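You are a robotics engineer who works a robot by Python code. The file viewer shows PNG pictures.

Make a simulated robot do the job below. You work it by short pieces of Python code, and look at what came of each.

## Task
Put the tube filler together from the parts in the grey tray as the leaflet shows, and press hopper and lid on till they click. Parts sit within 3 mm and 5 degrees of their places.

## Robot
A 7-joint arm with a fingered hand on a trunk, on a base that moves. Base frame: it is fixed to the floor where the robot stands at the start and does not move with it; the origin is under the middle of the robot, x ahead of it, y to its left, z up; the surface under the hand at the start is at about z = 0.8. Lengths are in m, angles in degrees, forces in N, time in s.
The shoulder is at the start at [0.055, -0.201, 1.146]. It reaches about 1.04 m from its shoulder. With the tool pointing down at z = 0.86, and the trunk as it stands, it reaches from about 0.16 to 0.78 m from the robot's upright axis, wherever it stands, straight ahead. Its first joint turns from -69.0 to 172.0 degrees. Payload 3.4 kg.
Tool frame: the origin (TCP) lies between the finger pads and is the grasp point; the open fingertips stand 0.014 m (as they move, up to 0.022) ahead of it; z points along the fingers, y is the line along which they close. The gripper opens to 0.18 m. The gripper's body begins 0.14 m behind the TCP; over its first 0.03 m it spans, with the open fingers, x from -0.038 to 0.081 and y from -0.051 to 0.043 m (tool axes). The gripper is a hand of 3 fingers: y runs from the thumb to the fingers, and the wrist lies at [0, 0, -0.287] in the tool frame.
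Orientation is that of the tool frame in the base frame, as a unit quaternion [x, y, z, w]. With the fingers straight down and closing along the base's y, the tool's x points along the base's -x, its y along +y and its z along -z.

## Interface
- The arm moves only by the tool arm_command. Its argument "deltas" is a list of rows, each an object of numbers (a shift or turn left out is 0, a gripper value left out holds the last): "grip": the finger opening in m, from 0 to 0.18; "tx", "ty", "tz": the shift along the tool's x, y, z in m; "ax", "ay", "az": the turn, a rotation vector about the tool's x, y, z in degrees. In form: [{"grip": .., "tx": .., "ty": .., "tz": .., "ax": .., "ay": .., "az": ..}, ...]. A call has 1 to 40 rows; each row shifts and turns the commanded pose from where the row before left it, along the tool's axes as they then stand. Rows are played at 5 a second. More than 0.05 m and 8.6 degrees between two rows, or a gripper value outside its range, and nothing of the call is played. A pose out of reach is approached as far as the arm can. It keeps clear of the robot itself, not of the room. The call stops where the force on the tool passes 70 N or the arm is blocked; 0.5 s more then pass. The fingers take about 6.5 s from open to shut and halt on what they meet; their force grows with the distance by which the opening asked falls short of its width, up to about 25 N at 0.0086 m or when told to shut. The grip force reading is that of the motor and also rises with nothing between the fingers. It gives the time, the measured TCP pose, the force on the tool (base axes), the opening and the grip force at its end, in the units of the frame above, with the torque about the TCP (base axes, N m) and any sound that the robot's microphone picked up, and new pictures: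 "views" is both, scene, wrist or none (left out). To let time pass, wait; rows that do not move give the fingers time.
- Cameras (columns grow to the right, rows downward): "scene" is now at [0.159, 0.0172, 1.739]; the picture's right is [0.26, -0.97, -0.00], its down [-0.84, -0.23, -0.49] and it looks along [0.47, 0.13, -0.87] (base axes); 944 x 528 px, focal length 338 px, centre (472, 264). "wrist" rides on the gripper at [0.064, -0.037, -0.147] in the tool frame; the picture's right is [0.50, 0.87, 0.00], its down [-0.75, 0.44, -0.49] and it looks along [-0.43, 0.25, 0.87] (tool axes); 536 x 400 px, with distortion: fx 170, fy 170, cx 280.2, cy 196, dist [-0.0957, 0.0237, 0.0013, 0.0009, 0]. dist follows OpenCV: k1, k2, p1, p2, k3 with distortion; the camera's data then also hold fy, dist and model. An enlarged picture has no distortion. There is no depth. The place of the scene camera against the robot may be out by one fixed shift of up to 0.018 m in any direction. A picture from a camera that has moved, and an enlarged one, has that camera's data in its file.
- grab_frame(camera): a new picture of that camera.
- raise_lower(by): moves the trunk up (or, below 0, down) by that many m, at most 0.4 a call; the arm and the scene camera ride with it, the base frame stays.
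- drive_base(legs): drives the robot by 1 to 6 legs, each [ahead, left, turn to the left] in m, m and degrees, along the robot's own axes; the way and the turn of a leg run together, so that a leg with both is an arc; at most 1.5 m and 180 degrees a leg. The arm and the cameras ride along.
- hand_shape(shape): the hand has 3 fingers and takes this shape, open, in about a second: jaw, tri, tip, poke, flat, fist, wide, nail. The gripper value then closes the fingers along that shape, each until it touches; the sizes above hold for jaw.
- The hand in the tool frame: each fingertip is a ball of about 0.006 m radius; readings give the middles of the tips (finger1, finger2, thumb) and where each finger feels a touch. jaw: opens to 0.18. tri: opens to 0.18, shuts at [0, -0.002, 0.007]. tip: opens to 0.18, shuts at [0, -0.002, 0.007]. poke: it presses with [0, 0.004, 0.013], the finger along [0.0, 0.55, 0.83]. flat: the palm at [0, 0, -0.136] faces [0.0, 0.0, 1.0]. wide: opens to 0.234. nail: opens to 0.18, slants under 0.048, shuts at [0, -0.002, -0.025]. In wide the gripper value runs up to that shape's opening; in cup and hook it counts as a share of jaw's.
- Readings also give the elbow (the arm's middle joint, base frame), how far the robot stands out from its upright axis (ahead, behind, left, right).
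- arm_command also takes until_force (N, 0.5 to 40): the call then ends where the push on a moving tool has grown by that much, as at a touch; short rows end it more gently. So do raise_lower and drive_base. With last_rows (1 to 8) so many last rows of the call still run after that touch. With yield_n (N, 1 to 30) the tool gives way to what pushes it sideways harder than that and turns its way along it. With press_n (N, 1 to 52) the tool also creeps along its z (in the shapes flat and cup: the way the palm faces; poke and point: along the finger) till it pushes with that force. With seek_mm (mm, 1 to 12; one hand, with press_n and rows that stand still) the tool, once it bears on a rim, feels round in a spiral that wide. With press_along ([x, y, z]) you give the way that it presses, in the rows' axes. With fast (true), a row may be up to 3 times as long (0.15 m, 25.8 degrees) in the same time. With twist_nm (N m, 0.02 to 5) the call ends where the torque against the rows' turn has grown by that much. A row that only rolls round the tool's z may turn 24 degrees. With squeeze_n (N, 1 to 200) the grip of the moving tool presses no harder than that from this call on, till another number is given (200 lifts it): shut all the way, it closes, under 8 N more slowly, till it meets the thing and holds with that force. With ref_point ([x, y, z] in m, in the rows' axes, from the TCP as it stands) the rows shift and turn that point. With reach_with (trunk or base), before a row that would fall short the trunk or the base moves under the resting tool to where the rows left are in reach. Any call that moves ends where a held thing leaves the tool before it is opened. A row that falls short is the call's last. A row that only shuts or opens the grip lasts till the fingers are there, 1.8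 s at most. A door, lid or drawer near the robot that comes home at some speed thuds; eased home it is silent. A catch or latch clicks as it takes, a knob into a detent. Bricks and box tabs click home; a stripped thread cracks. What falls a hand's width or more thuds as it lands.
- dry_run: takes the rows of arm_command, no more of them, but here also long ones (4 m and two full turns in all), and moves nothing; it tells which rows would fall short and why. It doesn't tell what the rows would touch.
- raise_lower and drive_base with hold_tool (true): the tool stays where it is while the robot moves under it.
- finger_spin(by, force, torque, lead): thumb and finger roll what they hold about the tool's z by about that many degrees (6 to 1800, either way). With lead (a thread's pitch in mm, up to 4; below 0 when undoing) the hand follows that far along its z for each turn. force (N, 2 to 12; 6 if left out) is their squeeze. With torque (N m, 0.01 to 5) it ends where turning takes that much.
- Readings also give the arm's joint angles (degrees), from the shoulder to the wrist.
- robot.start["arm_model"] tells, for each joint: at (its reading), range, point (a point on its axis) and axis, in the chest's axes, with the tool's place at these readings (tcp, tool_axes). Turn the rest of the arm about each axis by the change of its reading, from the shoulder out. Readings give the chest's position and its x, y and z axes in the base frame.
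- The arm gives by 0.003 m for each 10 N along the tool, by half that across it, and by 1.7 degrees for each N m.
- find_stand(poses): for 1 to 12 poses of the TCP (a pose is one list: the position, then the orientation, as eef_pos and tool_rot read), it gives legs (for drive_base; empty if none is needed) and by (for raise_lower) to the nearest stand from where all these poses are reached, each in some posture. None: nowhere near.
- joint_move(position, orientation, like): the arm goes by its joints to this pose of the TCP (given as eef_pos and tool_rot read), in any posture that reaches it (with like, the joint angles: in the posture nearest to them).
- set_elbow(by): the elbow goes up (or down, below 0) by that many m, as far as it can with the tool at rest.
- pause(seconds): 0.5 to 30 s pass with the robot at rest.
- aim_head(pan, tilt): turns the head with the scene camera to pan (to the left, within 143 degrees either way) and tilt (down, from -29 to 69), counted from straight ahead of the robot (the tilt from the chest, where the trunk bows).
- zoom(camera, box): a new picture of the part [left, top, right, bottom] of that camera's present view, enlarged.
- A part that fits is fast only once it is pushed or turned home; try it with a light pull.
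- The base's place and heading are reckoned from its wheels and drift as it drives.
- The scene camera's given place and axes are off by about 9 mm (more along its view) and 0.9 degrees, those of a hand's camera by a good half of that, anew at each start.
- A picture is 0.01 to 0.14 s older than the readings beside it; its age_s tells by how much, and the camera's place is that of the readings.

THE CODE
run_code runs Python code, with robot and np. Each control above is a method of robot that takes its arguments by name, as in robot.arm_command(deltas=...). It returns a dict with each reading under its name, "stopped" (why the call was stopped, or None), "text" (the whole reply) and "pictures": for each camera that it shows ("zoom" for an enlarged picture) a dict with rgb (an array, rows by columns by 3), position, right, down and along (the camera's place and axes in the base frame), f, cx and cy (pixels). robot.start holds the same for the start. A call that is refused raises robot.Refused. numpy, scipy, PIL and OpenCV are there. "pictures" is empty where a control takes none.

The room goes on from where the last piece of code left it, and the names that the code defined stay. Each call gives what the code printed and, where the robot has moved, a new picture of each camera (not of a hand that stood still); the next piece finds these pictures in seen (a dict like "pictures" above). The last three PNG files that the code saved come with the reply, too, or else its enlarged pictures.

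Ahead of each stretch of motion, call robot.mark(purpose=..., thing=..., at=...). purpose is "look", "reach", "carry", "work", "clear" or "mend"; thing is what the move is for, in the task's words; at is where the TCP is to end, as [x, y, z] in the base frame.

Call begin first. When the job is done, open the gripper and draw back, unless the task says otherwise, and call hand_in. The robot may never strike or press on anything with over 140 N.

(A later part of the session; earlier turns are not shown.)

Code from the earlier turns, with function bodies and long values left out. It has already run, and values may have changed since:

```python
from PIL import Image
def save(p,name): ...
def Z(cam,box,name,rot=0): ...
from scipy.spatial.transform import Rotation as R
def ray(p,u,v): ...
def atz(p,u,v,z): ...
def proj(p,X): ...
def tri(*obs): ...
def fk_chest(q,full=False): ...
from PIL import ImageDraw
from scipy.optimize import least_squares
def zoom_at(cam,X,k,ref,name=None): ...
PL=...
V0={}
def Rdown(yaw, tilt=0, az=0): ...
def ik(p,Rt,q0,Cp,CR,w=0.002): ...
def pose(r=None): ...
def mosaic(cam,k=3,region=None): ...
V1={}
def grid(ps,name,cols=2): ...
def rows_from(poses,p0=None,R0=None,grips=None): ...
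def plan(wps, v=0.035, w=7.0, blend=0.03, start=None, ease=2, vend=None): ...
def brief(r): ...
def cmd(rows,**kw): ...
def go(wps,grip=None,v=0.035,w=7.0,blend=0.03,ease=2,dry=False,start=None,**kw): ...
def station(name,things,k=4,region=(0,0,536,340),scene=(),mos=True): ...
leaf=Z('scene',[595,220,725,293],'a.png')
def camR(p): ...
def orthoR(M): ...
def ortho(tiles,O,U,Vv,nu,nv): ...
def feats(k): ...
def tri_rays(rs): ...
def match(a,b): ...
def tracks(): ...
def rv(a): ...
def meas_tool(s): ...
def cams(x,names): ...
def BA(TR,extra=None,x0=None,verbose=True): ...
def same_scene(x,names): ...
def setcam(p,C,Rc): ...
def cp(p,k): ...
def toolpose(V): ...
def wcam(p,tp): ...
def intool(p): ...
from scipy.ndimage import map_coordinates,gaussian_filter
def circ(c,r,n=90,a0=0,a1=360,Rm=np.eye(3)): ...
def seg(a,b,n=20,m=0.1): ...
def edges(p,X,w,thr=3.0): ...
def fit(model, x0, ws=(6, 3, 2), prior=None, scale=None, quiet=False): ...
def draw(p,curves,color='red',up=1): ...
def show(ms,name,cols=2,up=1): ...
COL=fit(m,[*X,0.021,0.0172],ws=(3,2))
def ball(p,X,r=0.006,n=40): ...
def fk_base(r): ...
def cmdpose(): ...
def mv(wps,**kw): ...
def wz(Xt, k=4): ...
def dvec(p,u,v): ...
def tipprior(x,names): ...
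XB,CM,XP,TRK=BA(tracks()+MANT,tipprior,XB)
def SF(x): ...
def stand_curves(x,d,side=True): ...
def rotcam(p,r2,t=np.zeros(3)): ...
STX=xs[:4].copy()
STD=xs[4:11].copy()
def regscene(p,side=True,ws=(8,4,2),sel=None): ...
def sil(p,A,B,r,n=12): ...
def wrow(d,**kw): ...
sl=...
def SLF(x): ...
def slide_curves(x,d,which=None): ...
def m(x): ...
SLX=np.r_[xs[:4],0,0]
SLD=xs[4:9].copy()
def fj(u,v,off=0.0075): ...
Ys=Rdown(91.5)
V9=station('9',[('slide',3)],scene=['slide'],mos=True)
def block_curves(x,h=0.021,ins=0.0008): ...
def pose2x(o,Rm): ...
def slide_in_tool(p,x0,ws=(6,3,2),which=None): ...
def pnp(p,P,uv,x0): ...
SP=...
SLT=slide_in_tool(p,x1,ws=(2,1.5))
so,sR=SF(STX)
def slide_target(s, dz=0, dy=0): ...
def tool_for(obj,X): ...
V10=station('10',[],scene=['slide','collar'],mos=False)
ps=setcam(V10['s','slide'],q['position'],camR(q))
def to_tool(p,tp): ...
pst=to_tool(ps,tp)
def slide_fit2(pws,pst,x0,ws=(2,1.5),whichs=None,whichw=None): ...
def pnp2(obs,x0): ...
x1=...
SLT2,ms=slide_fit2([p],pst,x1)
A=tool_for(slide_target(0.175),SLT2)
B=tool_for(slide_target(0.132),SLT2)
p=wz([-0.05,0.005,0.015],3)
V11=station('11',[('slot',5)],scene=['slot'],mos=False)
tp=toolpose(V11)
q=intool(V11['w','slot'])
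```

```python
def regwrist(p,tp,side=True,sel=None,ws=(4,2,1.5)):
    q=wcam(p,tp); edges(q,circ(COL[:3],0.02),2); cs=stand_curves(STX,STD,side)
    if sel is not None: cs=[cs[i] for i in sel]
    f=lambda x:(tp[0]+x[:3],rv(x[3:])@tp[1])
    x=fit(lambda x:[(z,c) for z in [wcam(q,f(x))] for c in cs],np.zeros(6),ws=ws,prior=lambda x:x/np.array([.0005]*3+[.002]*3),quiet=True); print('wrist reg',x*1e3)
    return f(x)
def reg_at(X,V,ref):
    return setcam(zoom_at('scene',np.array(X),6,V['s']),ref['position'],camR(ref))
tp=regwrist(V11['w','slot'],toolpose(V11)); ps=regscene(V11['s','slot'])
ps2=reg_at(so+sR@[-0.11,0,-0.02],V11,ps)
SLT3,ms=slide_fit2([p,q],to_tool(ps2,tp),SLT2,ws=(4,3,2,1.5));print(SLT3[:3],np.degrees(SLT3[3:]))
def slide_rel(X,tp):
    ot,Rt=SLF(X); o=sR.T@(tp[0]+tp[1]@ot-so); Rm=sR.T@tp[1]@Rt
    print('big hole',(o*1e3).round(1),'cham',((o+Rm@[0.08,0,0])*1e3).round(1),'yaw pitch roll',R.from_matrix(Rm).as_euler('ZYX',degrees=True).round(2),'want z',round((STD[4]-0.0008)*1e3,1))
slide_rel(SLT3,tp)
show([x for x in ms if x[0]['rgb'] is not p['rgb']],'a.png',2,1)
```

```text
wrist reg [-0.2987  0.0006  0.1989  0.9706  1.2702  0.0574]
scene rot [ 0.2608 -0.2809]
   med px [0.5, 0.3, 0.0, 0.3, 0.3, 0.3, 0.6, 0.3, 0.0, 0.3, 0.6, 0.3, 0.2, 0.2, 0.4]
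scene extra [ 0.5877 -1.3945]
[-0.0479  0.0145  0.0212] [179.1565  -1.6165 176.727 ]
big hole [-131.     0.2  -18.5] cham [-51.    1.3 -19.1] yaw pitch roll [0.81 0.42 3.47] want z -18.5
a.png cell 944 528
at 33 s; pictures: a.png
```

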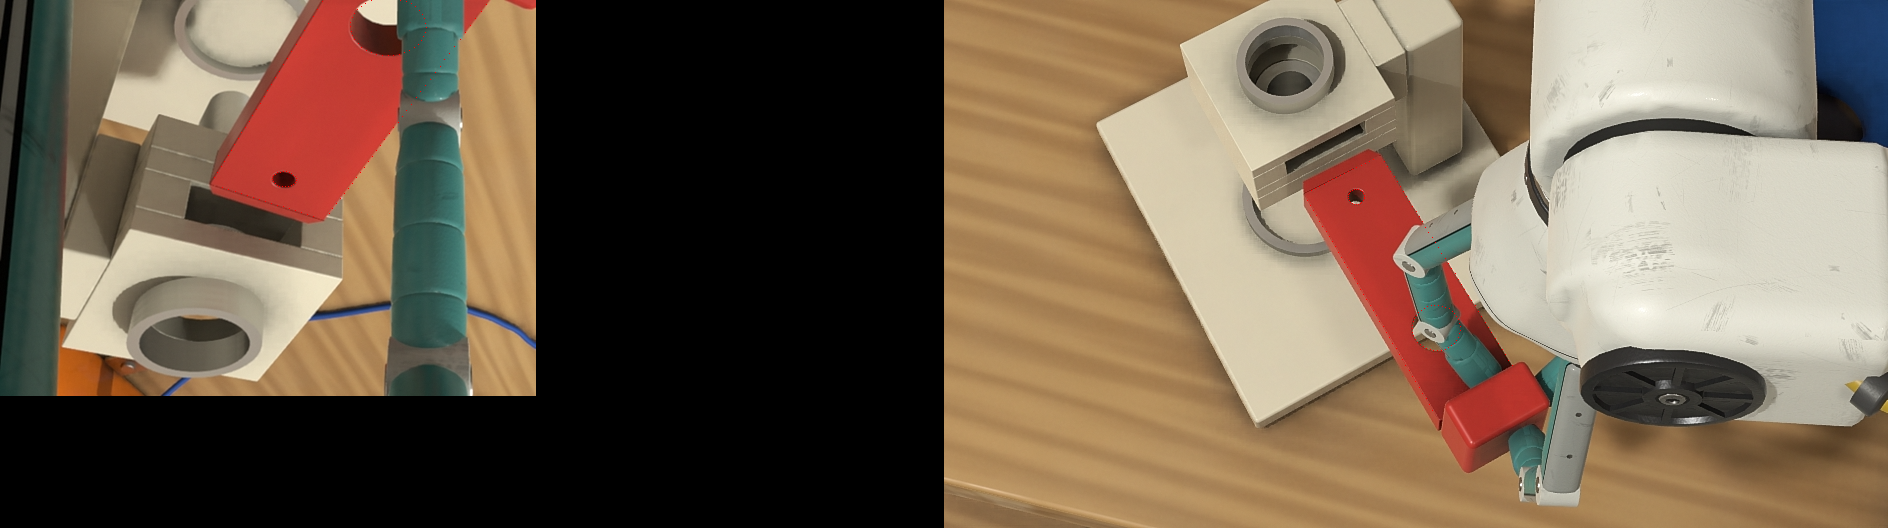

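```python
def redpic(p):
    a=p['rgb'].astype(float); red=np.clip((a[...,0]-0.5*(a[...,1]+a[...,2]))/(a[...,0]+15),0,1)
    q=dict(p); q['_g']=gaussian_filter(np.dstack([np.clip((red-0.38)/0.17,0,1)*200]*3),(0.9,0.9,0)); return q
def box_sil(C,lo,hi,rho,Cfix,n=24):
    lo=np.array(lo);hi=np.array(hi);out=[]
    for k in range(3):
        i,j=[a for a in range(3) if a!=k]
        for si in (-1,1):
            for sj in (-1,1):
                ci=hi[i] if si>0 else lo[i]; cj=hi[j] if sj>0 else lo[j]
                vi=(Cfix[i]-ci)*si>0; vj=(Cfix[j]-cj)*sj>0
                if vi==vj: continue
                c=np.array([ci-si*rho,cj-sj*rho]); v=np.array([C[i],C[j]])-c; v/=np.linalg.norm(v); s=np.array([-v[1],v[0]]); s*=np.sign(s@[si,sj]); c=c+rho*s
                A=np.zeros(3);A[[i,j]]=c;B=A.copy();A[k]=lo[k]+rho;B[k]=hi[k]-rho
                out.append((k,seg(A,B,max(5,int((hi[k]-lo[k])/0.0015)),0.06)))
    return out
def slide_model(p,x,xfix,D):
    hw,th,h,rho,xb,xf=D; o,Rm=SLF(x); of,Rf=SLF(xfix); C=Rm.T@(p['position']-o); Cf=Rf.T@(p['position']-of)
    cs=[c for k,c in box_sil(C,[-0.035,-hw,-th],[0.080,hw,0],0,Cf) if k==0]+[c for k,c in box_sil(C,[xb,-hw,-th],[xf,hw,h],rho,Cf)]
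    return [o+c@Rm.T for c in cs]
def keepmask(p,cs):
    # keep outline points that have red on exactly one side
    a=p['rgb'].astype(float); red=((a[...,0]-0.5*(a[...,1]+a[...,2]))/(a[...,0]+15)>0.45)&(a[...,1]<a[...,2]*1.3+8); teal=a[...,1]>a[...,0]*1.15; out=[]
    for X in cs:
        uv=proj(p,X); t=np.gradient(uv,axis=0); t/=np.linalg.norm(t,axis=1)[:,None]; n=np.stack([-t[:,1],t[:,0]],1)
        g=lambda M,s:map_coordinates(M.astype(float),[(uv+s*n)[:,1],(uv+s*n)[:,0]],order=0)>0.5
        out.append((g(red,5)^g(red,-5))&~g(teal,5)&~g(teal,-5))
    return out
def outline(p,x,xfix,D,km): return [c[k] for c,k in zip(slide_model(p,x,xfix,D),km) if k.sum()>=3]
D0=np.array([0.019,0.010,0.022,0.002,-0.057,-0.035])
cal=sl+[wcam(V9['w','slide'],toolpose(V9))]; edges(cal[-1],circ(COL[:3],0.02),2)
kms=[keepmask(z,slide_model(z,SLX,SLX,D0)) for z in cal]
def m(x):
    X=np.r_[x[:4],0,0]
    return [(z,c) for i,p_ in enumerate(cal) for z in [rotcam(p_,x[10+2*i:12+2*i])] for c in outline(z,X,SLX,x[4:10],kms[i])+slide_curves(X,SLD,['big','small'])]
xs=fit(m,np.r_[SLX[:4],D0,np.zeros(14)],ws=(3,2,1.5),prior=lambda x:np.r_[x[10:]/0.001,(x[7]-0.002)/0.0005],quiet=True)
SD=xs[4:10].copy(); print(xs[:3],np.degrees(xs[3]),SD*1e3,xs[10:]*1e3)
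def slide_fit3(ps,x0,ws=(3,2,1.5),sig=0.0003):
    for z in ps: edges(z,circ([0,0,0.01],0.02),2)
    o0,R0=SLF(x0); f=lambda x:pose2x(o0+x[:3],R0@rv(x[3:6])); kms=[keepmask(z,slide_model(z,x0,x0,SD)) for z in ps]
    m=lambda x:[(z,c) for i,p_ in enumerate(ps) for z in [rotcam(p_,x[6:8]) if p_['rgb'].shape[1]>900 else p_] for c in outline(z,f(x),x0,SD,kms[i])+slide_curves(f(x),SLD,['big','small','cham'])]
    x=fit(m,np.zeros(8),ws=ws,scale=[.001]*3+[.01]*3+[.001]*2,prior=lambda x:x/np.array([.005]*3+[.06]*3+[sig]*2),quiet=True); print('scene extra',x[6:]*1e3)
    return f(x),m(x)
for ini in (SLT3,SLT2):
    X4,ms=slide_fit3([p,q,to_tool(ps2,tp)],ini,ws=(4,3,2,1.5)); slide_rel(X4,tp)
X5,_=slide_fit3([p,q],X4); slide_rel(X5,tp)
def draw(p,curves,color='yellow',up=1):
    im=Image.fromarray(p['rgb'])
    if up!=1: im=im.resize((im.width*up,im.height*up),Image.BICUBIC)
    d=ImageDraw.Draw(im)
    for X in curves:
        for u,v in proj(p,X)*up: d.point([(u,v)],fill=DCOL[0]) if up==1 else d.rectangle([u-1,v-1,u,v],fill=DCOL[0])
    return im
DCOL=['cyan']
show(ms,'a.png',2,1)
```

```text
Traceback (most recent call last):
  File "code16", line 35, in fit
    s=least_squares(f,np.zeros(len(x))); x=xb+s.x*scale
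  File "code16", line 32, in f
    e=np.concatenate([((proj(p,X)-E)*n).sum(1)[ok] for (p,X),(E,n,ok) in zip(model(x),ob)])
                                                                             ~~~~~^^^
  File "code38", line 36, in m
    return [(z,c) for i,p_ in enumerate(cal) for z in [rotcam(p_,x[10+2*i:12+2*i])] for c in outline(z,X,SLX,x[4:10],kms[i])+slide_curves(X,SLD,['big','small'])]
                                                                                             ~~~~~~~^^^^^^^^^^^^^^^^^^^^^^^^
  File "code38", line 30, in outline
    def outline(p,x,xfix,D,km): return [c[k] for c,k in zip(slide_model(p,x,xfix,D),km) if k.sum()>=3]
                                        ~^^^
IndexError: boolean index did not match indexed array along axis 0; size of axis is 23 but size of corresponding boolean axis is 21
at 33 s; pictures: none, as the robot has not moved
```

```python
def box_sil(C,lo,hi,rho,Cfix,n=16,lo0=None,hi0=None):
    lo=np.array(lo);hi=np.array(hi);out=[]
    for k in range(3):
        i,j=[a for a in range(3) if a!=k]
        for si in (-1,1):
            for sj in (-1,1):
                ci=hi[i] if si>0 else lo[i]; cj=hi[j] if sj>0 else lo[j]
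                vi=(Cfix[i]-(hi0[i] if si>0 else lo0[i]))*si>0; vj=(Cfix[j]-(hi0[j] if sj>0 else lo0[j]))*sj>0
                if vi==vj: continue
                c=np.array([ci-si*rho,cj-sj*rho]); v=np.array([C[i],C[j]])-c; v/=np.linalg.norm(v); s=np.array([-v[1],v[0]]); s*=np.sign(s@[si,sj]); c=c+rho*s
                A=np.zeros(3);A[[i,j]]=c;B=A.copy();A[k]=lo[k]+rho;B[k]=hi[k]-rho
                out.append((k,seg(A,B,n,0.06)))
    return out
def slide_model(p,x,xfix,D):
    hw,th,h,rho,xb,xf=D; o,Rm=SLF(x); of,Rf=SLF(xfix); C=Rm.T@(p['position']-o); Cf=Rf.T@(p['position']-of)
    cs=[c for k,c in box_sil(C,[-0.035,-hw,-th],[0.080,hw,0],0,Cf,50,[-.035,-.019,-.01],[.08,.019,0]) if k==0]+[c for k,c in box_sil(C,[xb,-hw,-th],[xf,hw,h],rho,Cf,16,[-.057,-.019,-.01],[-.035,.019,.022])]
    return [o+c@Rm.T for c in cs]
kms=[keepmask(z,slide_model(z,SLX,SLX,D0)) for z in cal]
def m(x):
    X=np.r_[x[:4],0,0]
    return [(z,c) for i,p_ in enumerate(cal) for z in [rotcam(p_,x[10+2*i:12+2*i])] for c in outline(z,X,SLX,x[4:10],kms[i])+slide_curves(X,SLD,['big','small'])]
xs=fit(m,np.r_[SLX[:4],D0,np.zeros(14)],ws=(3,2,1.5),prior=lambda x:np.r_[x[10:]/0.001,(x[7]-0.002)/0.0005],quiet=True)
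SD=xs[4:10].copy(); print(xs[:3],np.degrees(xs[3]),SD*1e3,xs[10:]*1e3)
def slide_fit3(ps,x0,ws=(3,2,1.5),sig=0.0003,which=['big','small','cham']):
    for z in ps: edges(z,circ([0,0,0.01],0.02),2)
    o0,R0=SLF(x0); f=lambda x:pose2x(o0+x[:3],R0@rv(x[3:6])); kms=[keepmask(z,slide_model(z,x0,x0,SD)) for z in ps]
    m=lambda x:[(z,c) for i,p_ in enumerate(ps) for z in [rotcam(p_,x[6:8]) if p_['rgb'].shape[1]>900 else p_] for c in outline(z,f(x),x0,SD,kms[i])+slide_curves(f(x),SLD,which)]
    x=fit(m,np.zeros(8),ws=ws,scale=[.001]*3+[.01]*3+[.001]*2,prior=lambda x:x/np.array([.005]*3+[.06]*3+[sig]*2),quiet=True); print('scene extra',x[6:]*1e3)
    return f(x),m(x)
for ini in (SLT2,SLT3):
    X4,ms=slide_fit3([p,q,to_tool(ps2,tp)],ini,ws=(4,3,2,1.5)); slide_rel(X4,tp)
X5,_=slide_fit3([p,q],X4); slide_rel(X5,tp)
def draw(p,curves,up=1):
    im=Image.fromarray(p['rgb'])
    if up!=1: im=im.resize((im.width*up,im.height*up),Image.BICUBIC)
    d=ImageDraw.Draw(im)
    for X in curves:
        for u,v in proj(p,X)*up: d.point([(u,v)],fill=DCOL[0]) if up==1 else d.rectangle([u-1,v-1,u,v],fill=DCOL[0])
    return im
DCOL=['cyan']
show(ms,'a.png',2,1)
```

```text
[ 0.4347 -0.0934  0.8125] 91.50960514790187 [ 18.8756  13.1071  22.8528   2.8186 -57.1339 -35.2473] [ 0.5655 -0.3212  0.1121 -0.0462 -0.3186  0.3893 -0.2335 -0.0027 -0.1646  0.3834  0.0981  0.8296  0.4559 -1.0661]
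scene extra [ 0.3143 -0.4563]
big hole [-131.8   -0.3  -17.5] cham [-51.8   0.8 -18.5] yaw pitch roll [0.78 0.66 3.82] want z -18.5
scene extra [ 0.2993 -0.554 ]
big hole [-131.7   -0.2  -17.6] cham [-51.7   0.9 -18.5] yaw pitch roll [0.77 0.65 3.85] want z -18.5
scene extra [0. 0.]
big hole [-131.5   -0.1  -17.8] cham [-51.5   1.  -18.7] yaw pitch roll [0.79 0.62 3.66] want z -18.5
a.png cell 944 528
at 33 s; pictures: a.png
```

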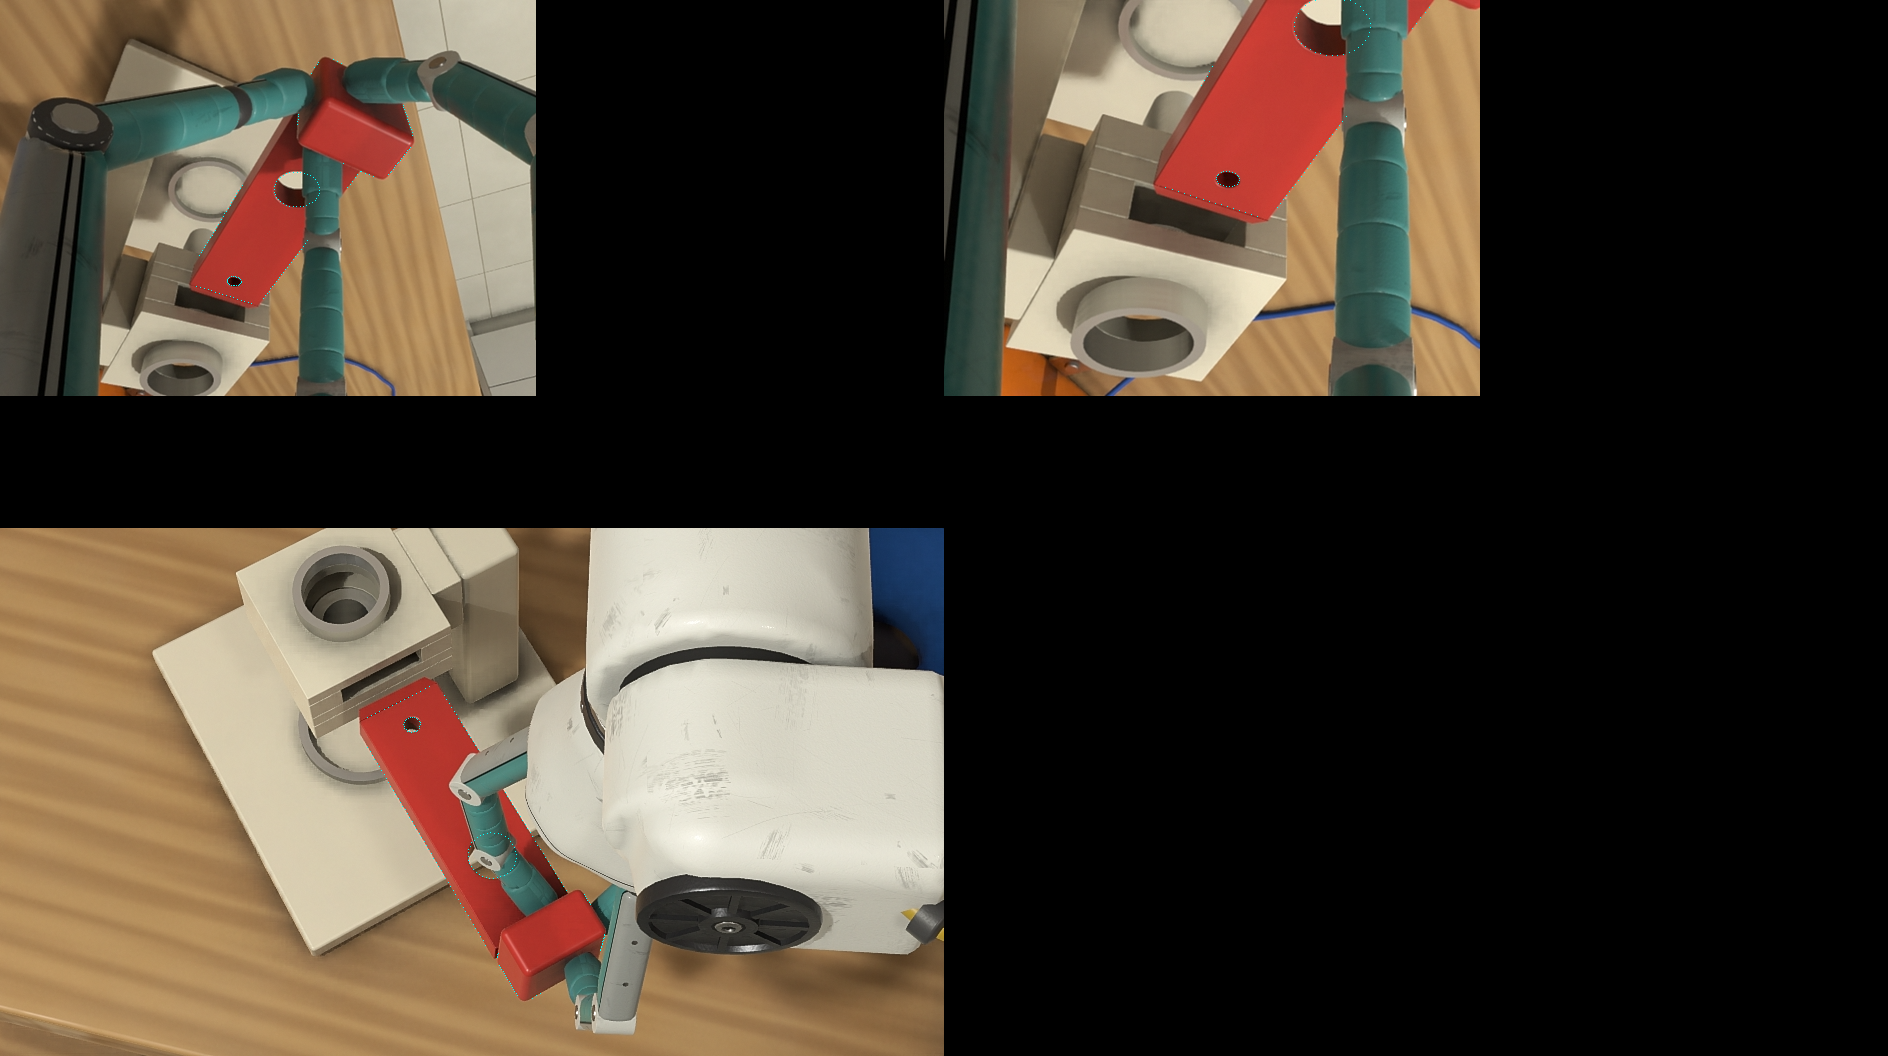

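```python
for th in (0.009,0.010,0.011,0.012):
    D=SD.copy();D[1]=th; pcs=[p,q,to_tool(ps2,tp)]
    for z in pcs: edges(z,circ([0,0,0.01],0.02),2)
    kms=[keepmask(z,slide_model(z,X4,X4,D)) for z in pcs]; o0,R0=SLF(X4); f=lambda x:pose2x(o0+x[:3],R0@rv(x[3:6]))
    m=lambda x:[(z,c) for i,p_ in enumerate(pcs) for z in [rotcam(p_,x[6:8]) if i==2 else p_] for c in outline(z,f(x),X4,np.r_[D[0],x[8],x[9],D[3:]],kms[i])+slide_curves(f(x),SLD)]
    x=fit(m,np.r_[np.zeros(8),th,D[2]],ws=(3,2,1.5),scale=[.001]*3+[.01]*3+[.001]*4,prior=lambda x:x[:8]/np.array([.005]*3+[.06]*3+[.0003]*2),quiet=True); print(x[6:]*1e3); slide_rel(f(x),tp)
    if th==0.010: X6=f(x); SD6=np.r_[D[0],x[8],x[9],D[3:]]; ms=m(x)
show([z for z in ms if z[0]['rgb'] is p['rgb']],'a.png',1,2)
```

```text
[ 0.3322 -0.843  13.009  23.1221]
big hole [-131.5   -0.   -18. ] cham [-51.5   1.1 -18.7] yaw pitch roll [0.79 0.52 3.53] want z -18.5
[ 0.3261 -0.8392 12.9969 23.1389]
big hole [-131.5   -0.   -18. ] cham [-51.5   1.1 -18.7] yaw pitch roll [0.79 0.51 3.53] want z -18.5
[ 0.333  -0.8268 13.0086 23.1412]
big hole [-131.5   -0.   -18. ] cham [-51.5   1.1 -18.7] yaw pitch roll [0.8  0.51 3.51] want z -18.5
[ 0.318  -0.8264 13.027  23.1466]
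big hole [-131.5   -0.   -18. ] cham [-51.5   1.1 -18.7] yaw pitch roll [0.8  0.51 3.53] want z -18.5
a.png cell 1072 792
at 33 s; pictures: a.png
```

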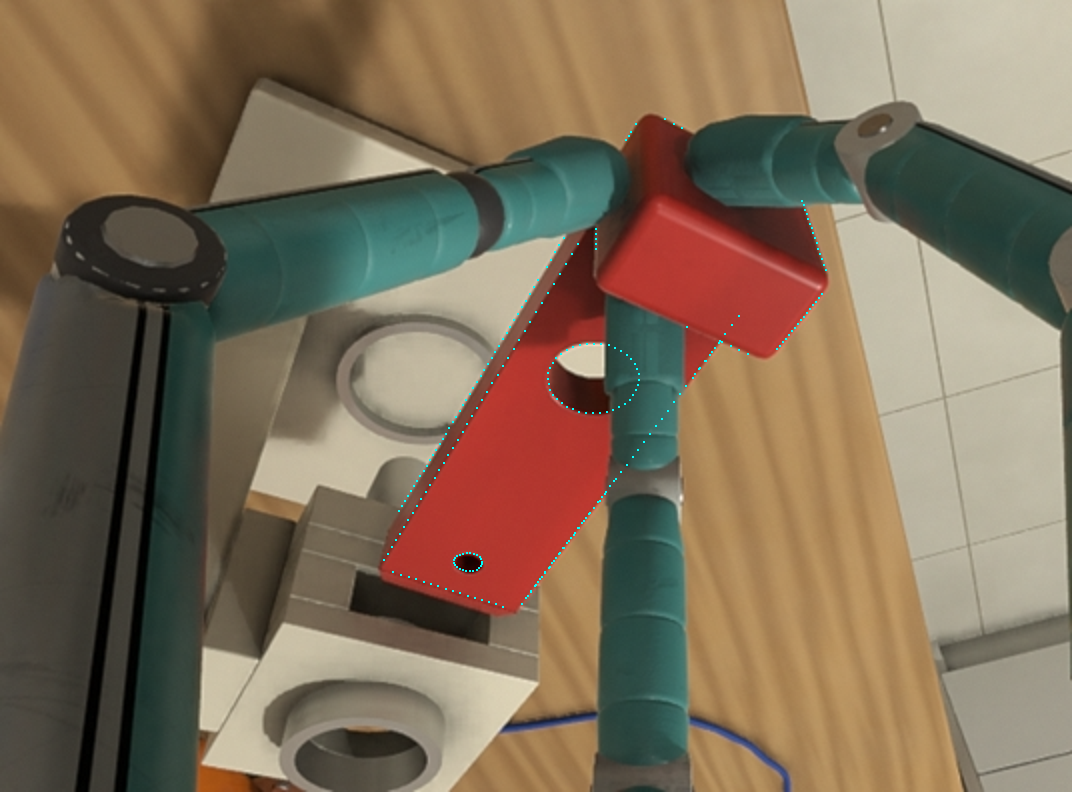

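```python
qw=wcam(V11['w','slot'],tp)
def onface(p,u,v):
    o,d=ray(p,u,v); o=sR.T@(o-so); d=sR.T@d; return ((o+d*(-0.035-o[0])/d[0])*1e3).round(1)
for uv in [(383,1163),(370,1229),(604,1285),(292,1128),(273,1206),(260,1248),(303,1086),(685,1256),(685,1305)]: print(uv,onface(qw,uv[0]/2,(uv[1]-792)/2))
T=lambda P:so+np.array(P,float)@sR.T
im=ortho([qw],T([-0.035,0.04,-0.005]),sR@[0,-0.0001,0],np.array([0,0,-0.0001]),800,400)
im2=ortho([ps],T([-0.035,0.04,-0.005]),sR@[0,-0.0001,0],np.array([0,0,-0.0001]),800,400)
grid([im,im2],'a.png',1)
```

```text
(383, 1163) [-35.  -19.4 -30.2]
(370, 1229) [-35.  -19.4 -18. ]
(604, 1285) [-35.   19.9 -18.3]
(292, 1128) [-35.  -34.6 -32.2]
(273, 1206) [-35.  -34.4 -17.9]
(260, 1248) [-35.  -34.8 -10.5]
(303, 1086) [-35.  -34.5 -40.6]
(685, 1256) [-35.   34.6 -27.5]
(685, 1305) [-35.   34.6 -18.3]
a.png cell 800 400
at 33 s; pictures: a.png
```

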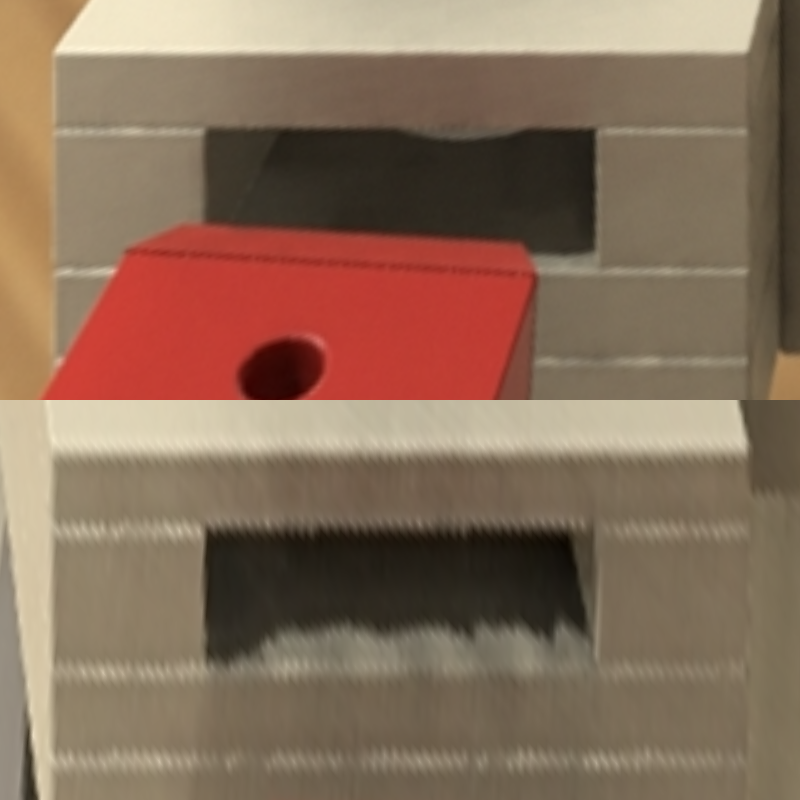

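```python
STD[4]=-0.018;STD[5]=-0.032;STD[3]=0.0197;SD=SD6
def slide_target(s,dz=0,dy=0): return so+sR@[-s,dy,-0.0185+dz],sR
def rel_start(tp): return tp
# rows are relative, so plan from the camera-registered pose
r=go([tool_for(slide_target(0.124),X6)],start=tp,v=0.004,w=1.5,ease=1)
t2=tool_for(slide_target(0.124),X6)
r=go([tool_for(slide_target(0.100),X6)],start=t2,v=0.003,ease=0,until_force=3)
def slide_check(Xp,which=['big']):
    global tp,V12,ms
    V12=station('12',[('slot',4)],scene=['slot'],mos=False)
    tp=regwrist(V12['w','slot'],toolpose(V12),side=False); ps=regscene(V12['s','slot'],side=False); ps2=reg_at(so+sR@[-0.08,0,-0.02],V12,ps)
    p=wz([-0.05,0.005,0.015],3)
    X,ms=slide_fit3([p,to_tool(ps2,tp)],Xp,ws=(4,3,2,1.5),which=which); slide_rel(X,tp)
    show(ms+[(p,(c-tp[0])@tp[1]) for c in stand_curves(STX,STD,False)],'a.png',2); return X
X7=slide_check(X6)
```

```text
stopped: None | t 34.3 pos [0.4121, 0.2716, 0.9621] q [-0.375, 0.927, 0.031, 0.002] F [0.6, 0.2, 0.0] M [-0.02, 0.01, 0.0] gap 0.0192 ff 16.4
  tips [[0.0134, 0.0066, 0.0072], [-0.0157, 0.008, 0.0069], [-0.0001, -0.0097, 0.0061]] j [113.3, 23.4, -87.1, 127.4, 107.8, -84.9, -30.0]
  > touch: [[0.0094, 0.0074, 0.0066], [-0.0118, 0.008, 0.0071], [0.0001, -0.006, 0.0059]]
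  > joints allow a turn about the tool's z of: [240.0, -140.0]
  err mm [-0.8  0.6 -0.9] deg [-0.1   0.06  0.09]
stopped: None | t 36.4 pos [0.4292, 0.2879, 0.9609] q [-0.375, 0.927, 0.031, 0.002] F [-0.7, -0.1, 0.0] M [-0.03, 0.02, 0.02] gap 0.0199 ff 15.7
  tips [[0.0134, 0.0066, 0.0072], [-0.0157, 0.008, 0.0069], [-0.0007, -0.0114, 0.005]] j [112.6, 20.9, -87.5, 123.3, 107.0, -85.3, -31.6]
  > touch: [[0.0106, 0.0059, 0.0072], [-0.0123, 0.0082, 0.0072], [0.0001, -0.0056, 0.0063]]
  > joints allow a turn about the tool's z of: [240.0, -140.0]
  err mm [-0.8  0.  -2.1] deg [-0.1   0.06  0.09]
wrist reg [-0.4641 -0.289   0.0081  0.2308  0.2336  0.1073]
scene rot [ 0.3504 -0.5559]
scene extra [ 0.0634 -0.3752]
big hole [-101.8    0.3  -20. ] cham [-21.8   0.7 -19.8] yaw pitch roll [ 0.32 -0.13  0.23] want z -18.8
a.png cell 944 528
at 36 s; pictures: scene, wrist, a.png
```

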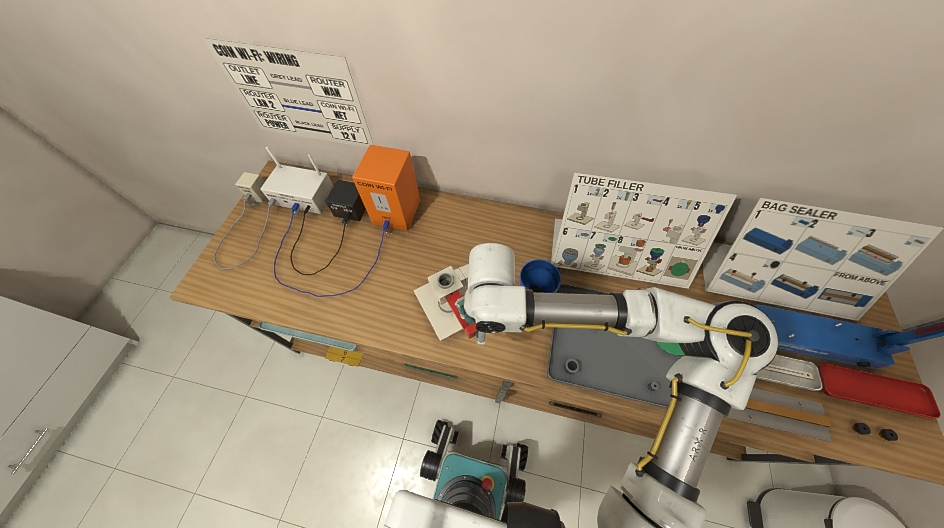

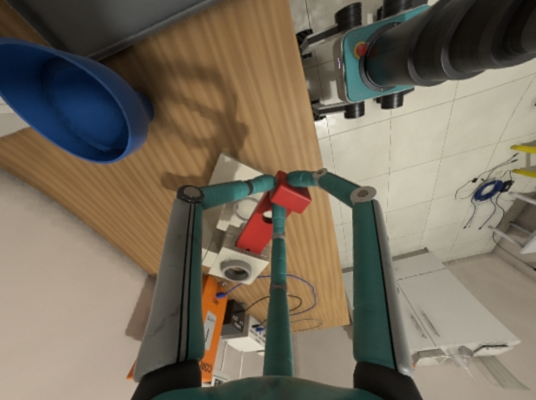

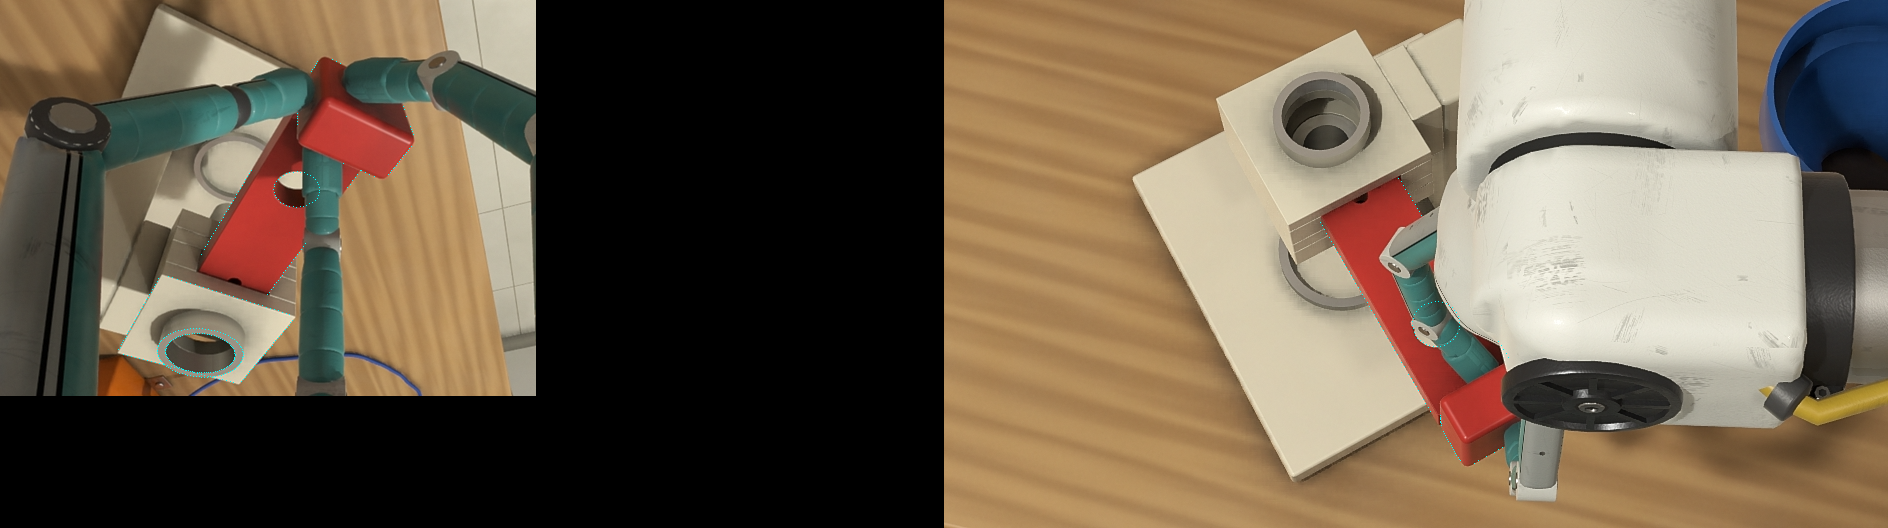

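```python
c=cmdpose(); print('cmd-true',(c[0]-tp[0])*1e3)
A=tool_for(slide_target(0.092,dz=0.0003),X7); B=tool_for(slide_target(0.032,dz=0.0003),X7)
r=go([A,B],start=c,v=0.005,ease=1,blend=0.005,until_force=3.5)
X8=slide_check(X7,which=['left','right'])
```

```text
cmd-true [0.2975 0.4564 1.3705]
stopped: None | t 39.8 pos [0.4783, 0.3368, 0.963] q [-0.372, 0.928, 0.03, 0.002] F [-0.1, 0.6, -0.7] M [-0.03, 0.05, -0.03] gap 0.0199 ff 16.1
  tips [[0.0134, 0.0066, 0.0072], [-0.0157, 0.008, 0.0069], [-0.0007, -0.0114, 0.005]] j [112.2, 12.9, -88.4, 109.6, 106.3, -86.3, -36.8]
  > touch: [[0.01, 0.0071, 0.0071], [-0.0121, 0.0081, 0.0065], [-0.0002, -0.0061, 0.0052]]
  > joints allow a turn about the tool's z of: [250.0, -130.0]
  err mm [0.1 0.3 0.2] deg [ 0.07  0.09 -0.09]
wrist reg [-0.6612 -0.1631  0.1188  0.1665  0.3503  0.2772]
scene rot [ 1.354 -0.118]
scene extra [ 0.2659 -0.1776]
big hole [-32.7   0.5 -18.3] cham [ 47.3   0.3 -18.9] yaw pitch roll [-0.08  0.43  0.01] want z -18.8
a.png cell 944 528
at 40 s; pictures: scene, wrist, a.png
```

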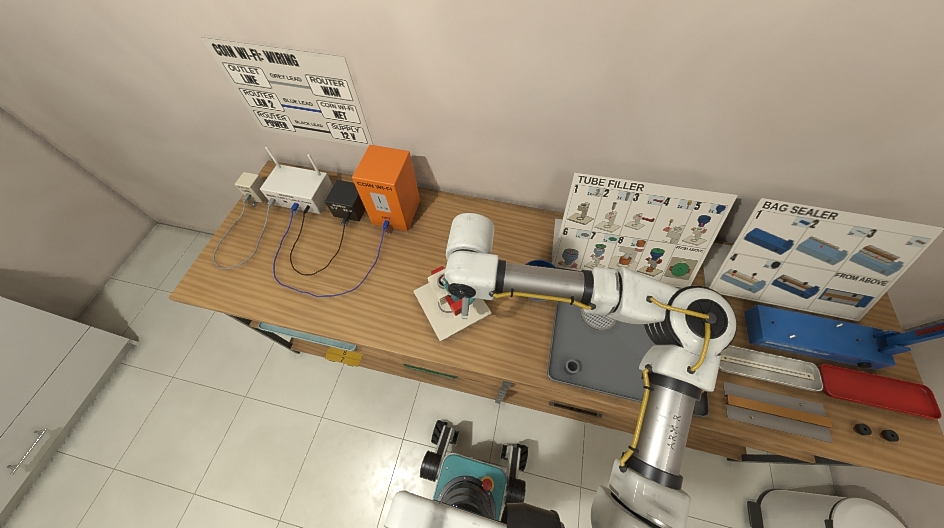

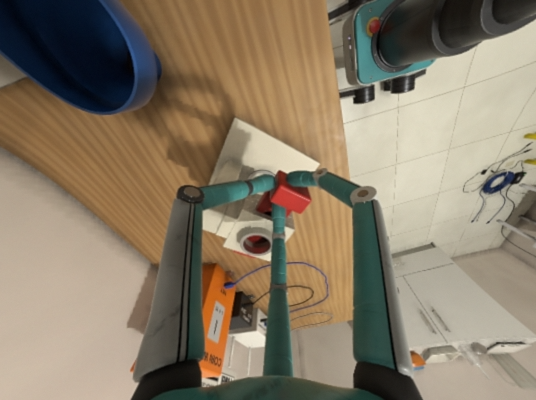

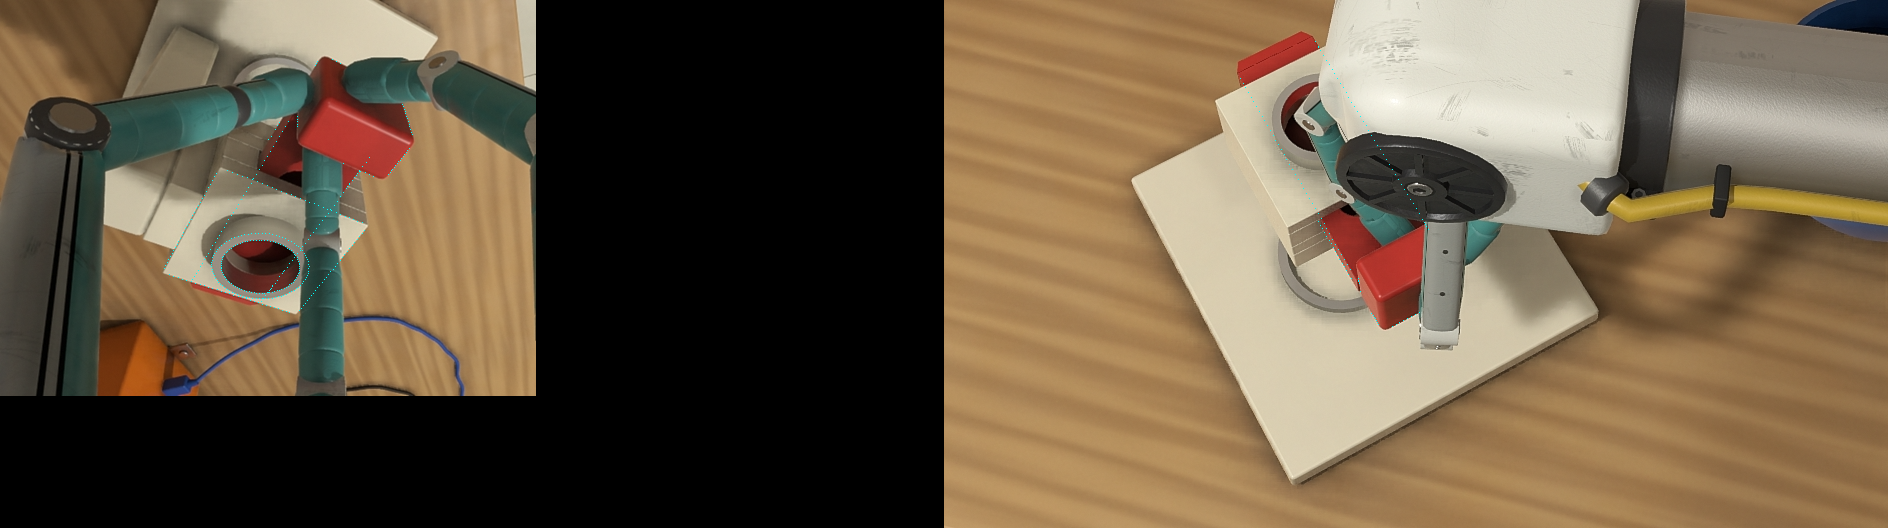

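```python
sel=XP[(XP[:,0]>0.71)&(XP[:,1]<0.13)&(XP[:,1]>-0.30)&(XP[:,2]>0.8)]
A_=np.c_[sel[:,:2],np.ones(len(sel))]; s=least_squares(lambda c:A_@c-sel[:,2],[1,0,0],loss='cauchy',f_scale=0.002); print(len(sel),s.x)
n_=np.array([-s.x[0],-s.x[1],1]);n_/=np.linalg.norm(n_); eu=np.cross([0,0,1],n_); eu/=np.linalg.norm(eu); ev=np.cross(eu,n_); print(eu,ev)
lf=cp(leaf,'s2')
def onleaf(p,u,v):
    o,d=ray(p,u,v); return o+d*((np.array([0,0,s.x[2]])-o)@n_)/(d@n_)
C0=onleaf(lf,614,357); px=0.0001
a=ortho([lf],C0-eu*px*500-ev*px*450,eu*px,ev*px,1000,900)
C1=onleaf(lf,420,300); b=ortho([lf],C1-eu*px*500-ev*px*550,eu*px,ev*px,1000,1100)
Image.fromarray(a).save('a.png');Image.fromarray(b).save('b.png')
C2=onleaf(lf,660,90); b=ortho([lf],C2-eu*px*1000-ev*px*450,eu*px,ev*px,1900,900);Image.fromarray(b).save('c.png')
lz=[cp(V1['w','lid'],'w1'),cp(V0['w','lid'],'w0'),cp(V0['s','lid'],'s0')]
print(tri((cp(V0['w','pin'],'w0'),414,645-396),(cp(V1['w','pin'],'w1'),952-536,654-396)))
```

```text
334 [ 1.6984  0.1213 -0.4602]
[ 0.0712 -0.9975  0.    ] [-0.5051 -0.0361 -0.8623]
(array([ 0.5981, -0.2441,  0.8255]), [0.0007, 0.0007])
at 40 s; pictures: a.png, b.png, c.png
```

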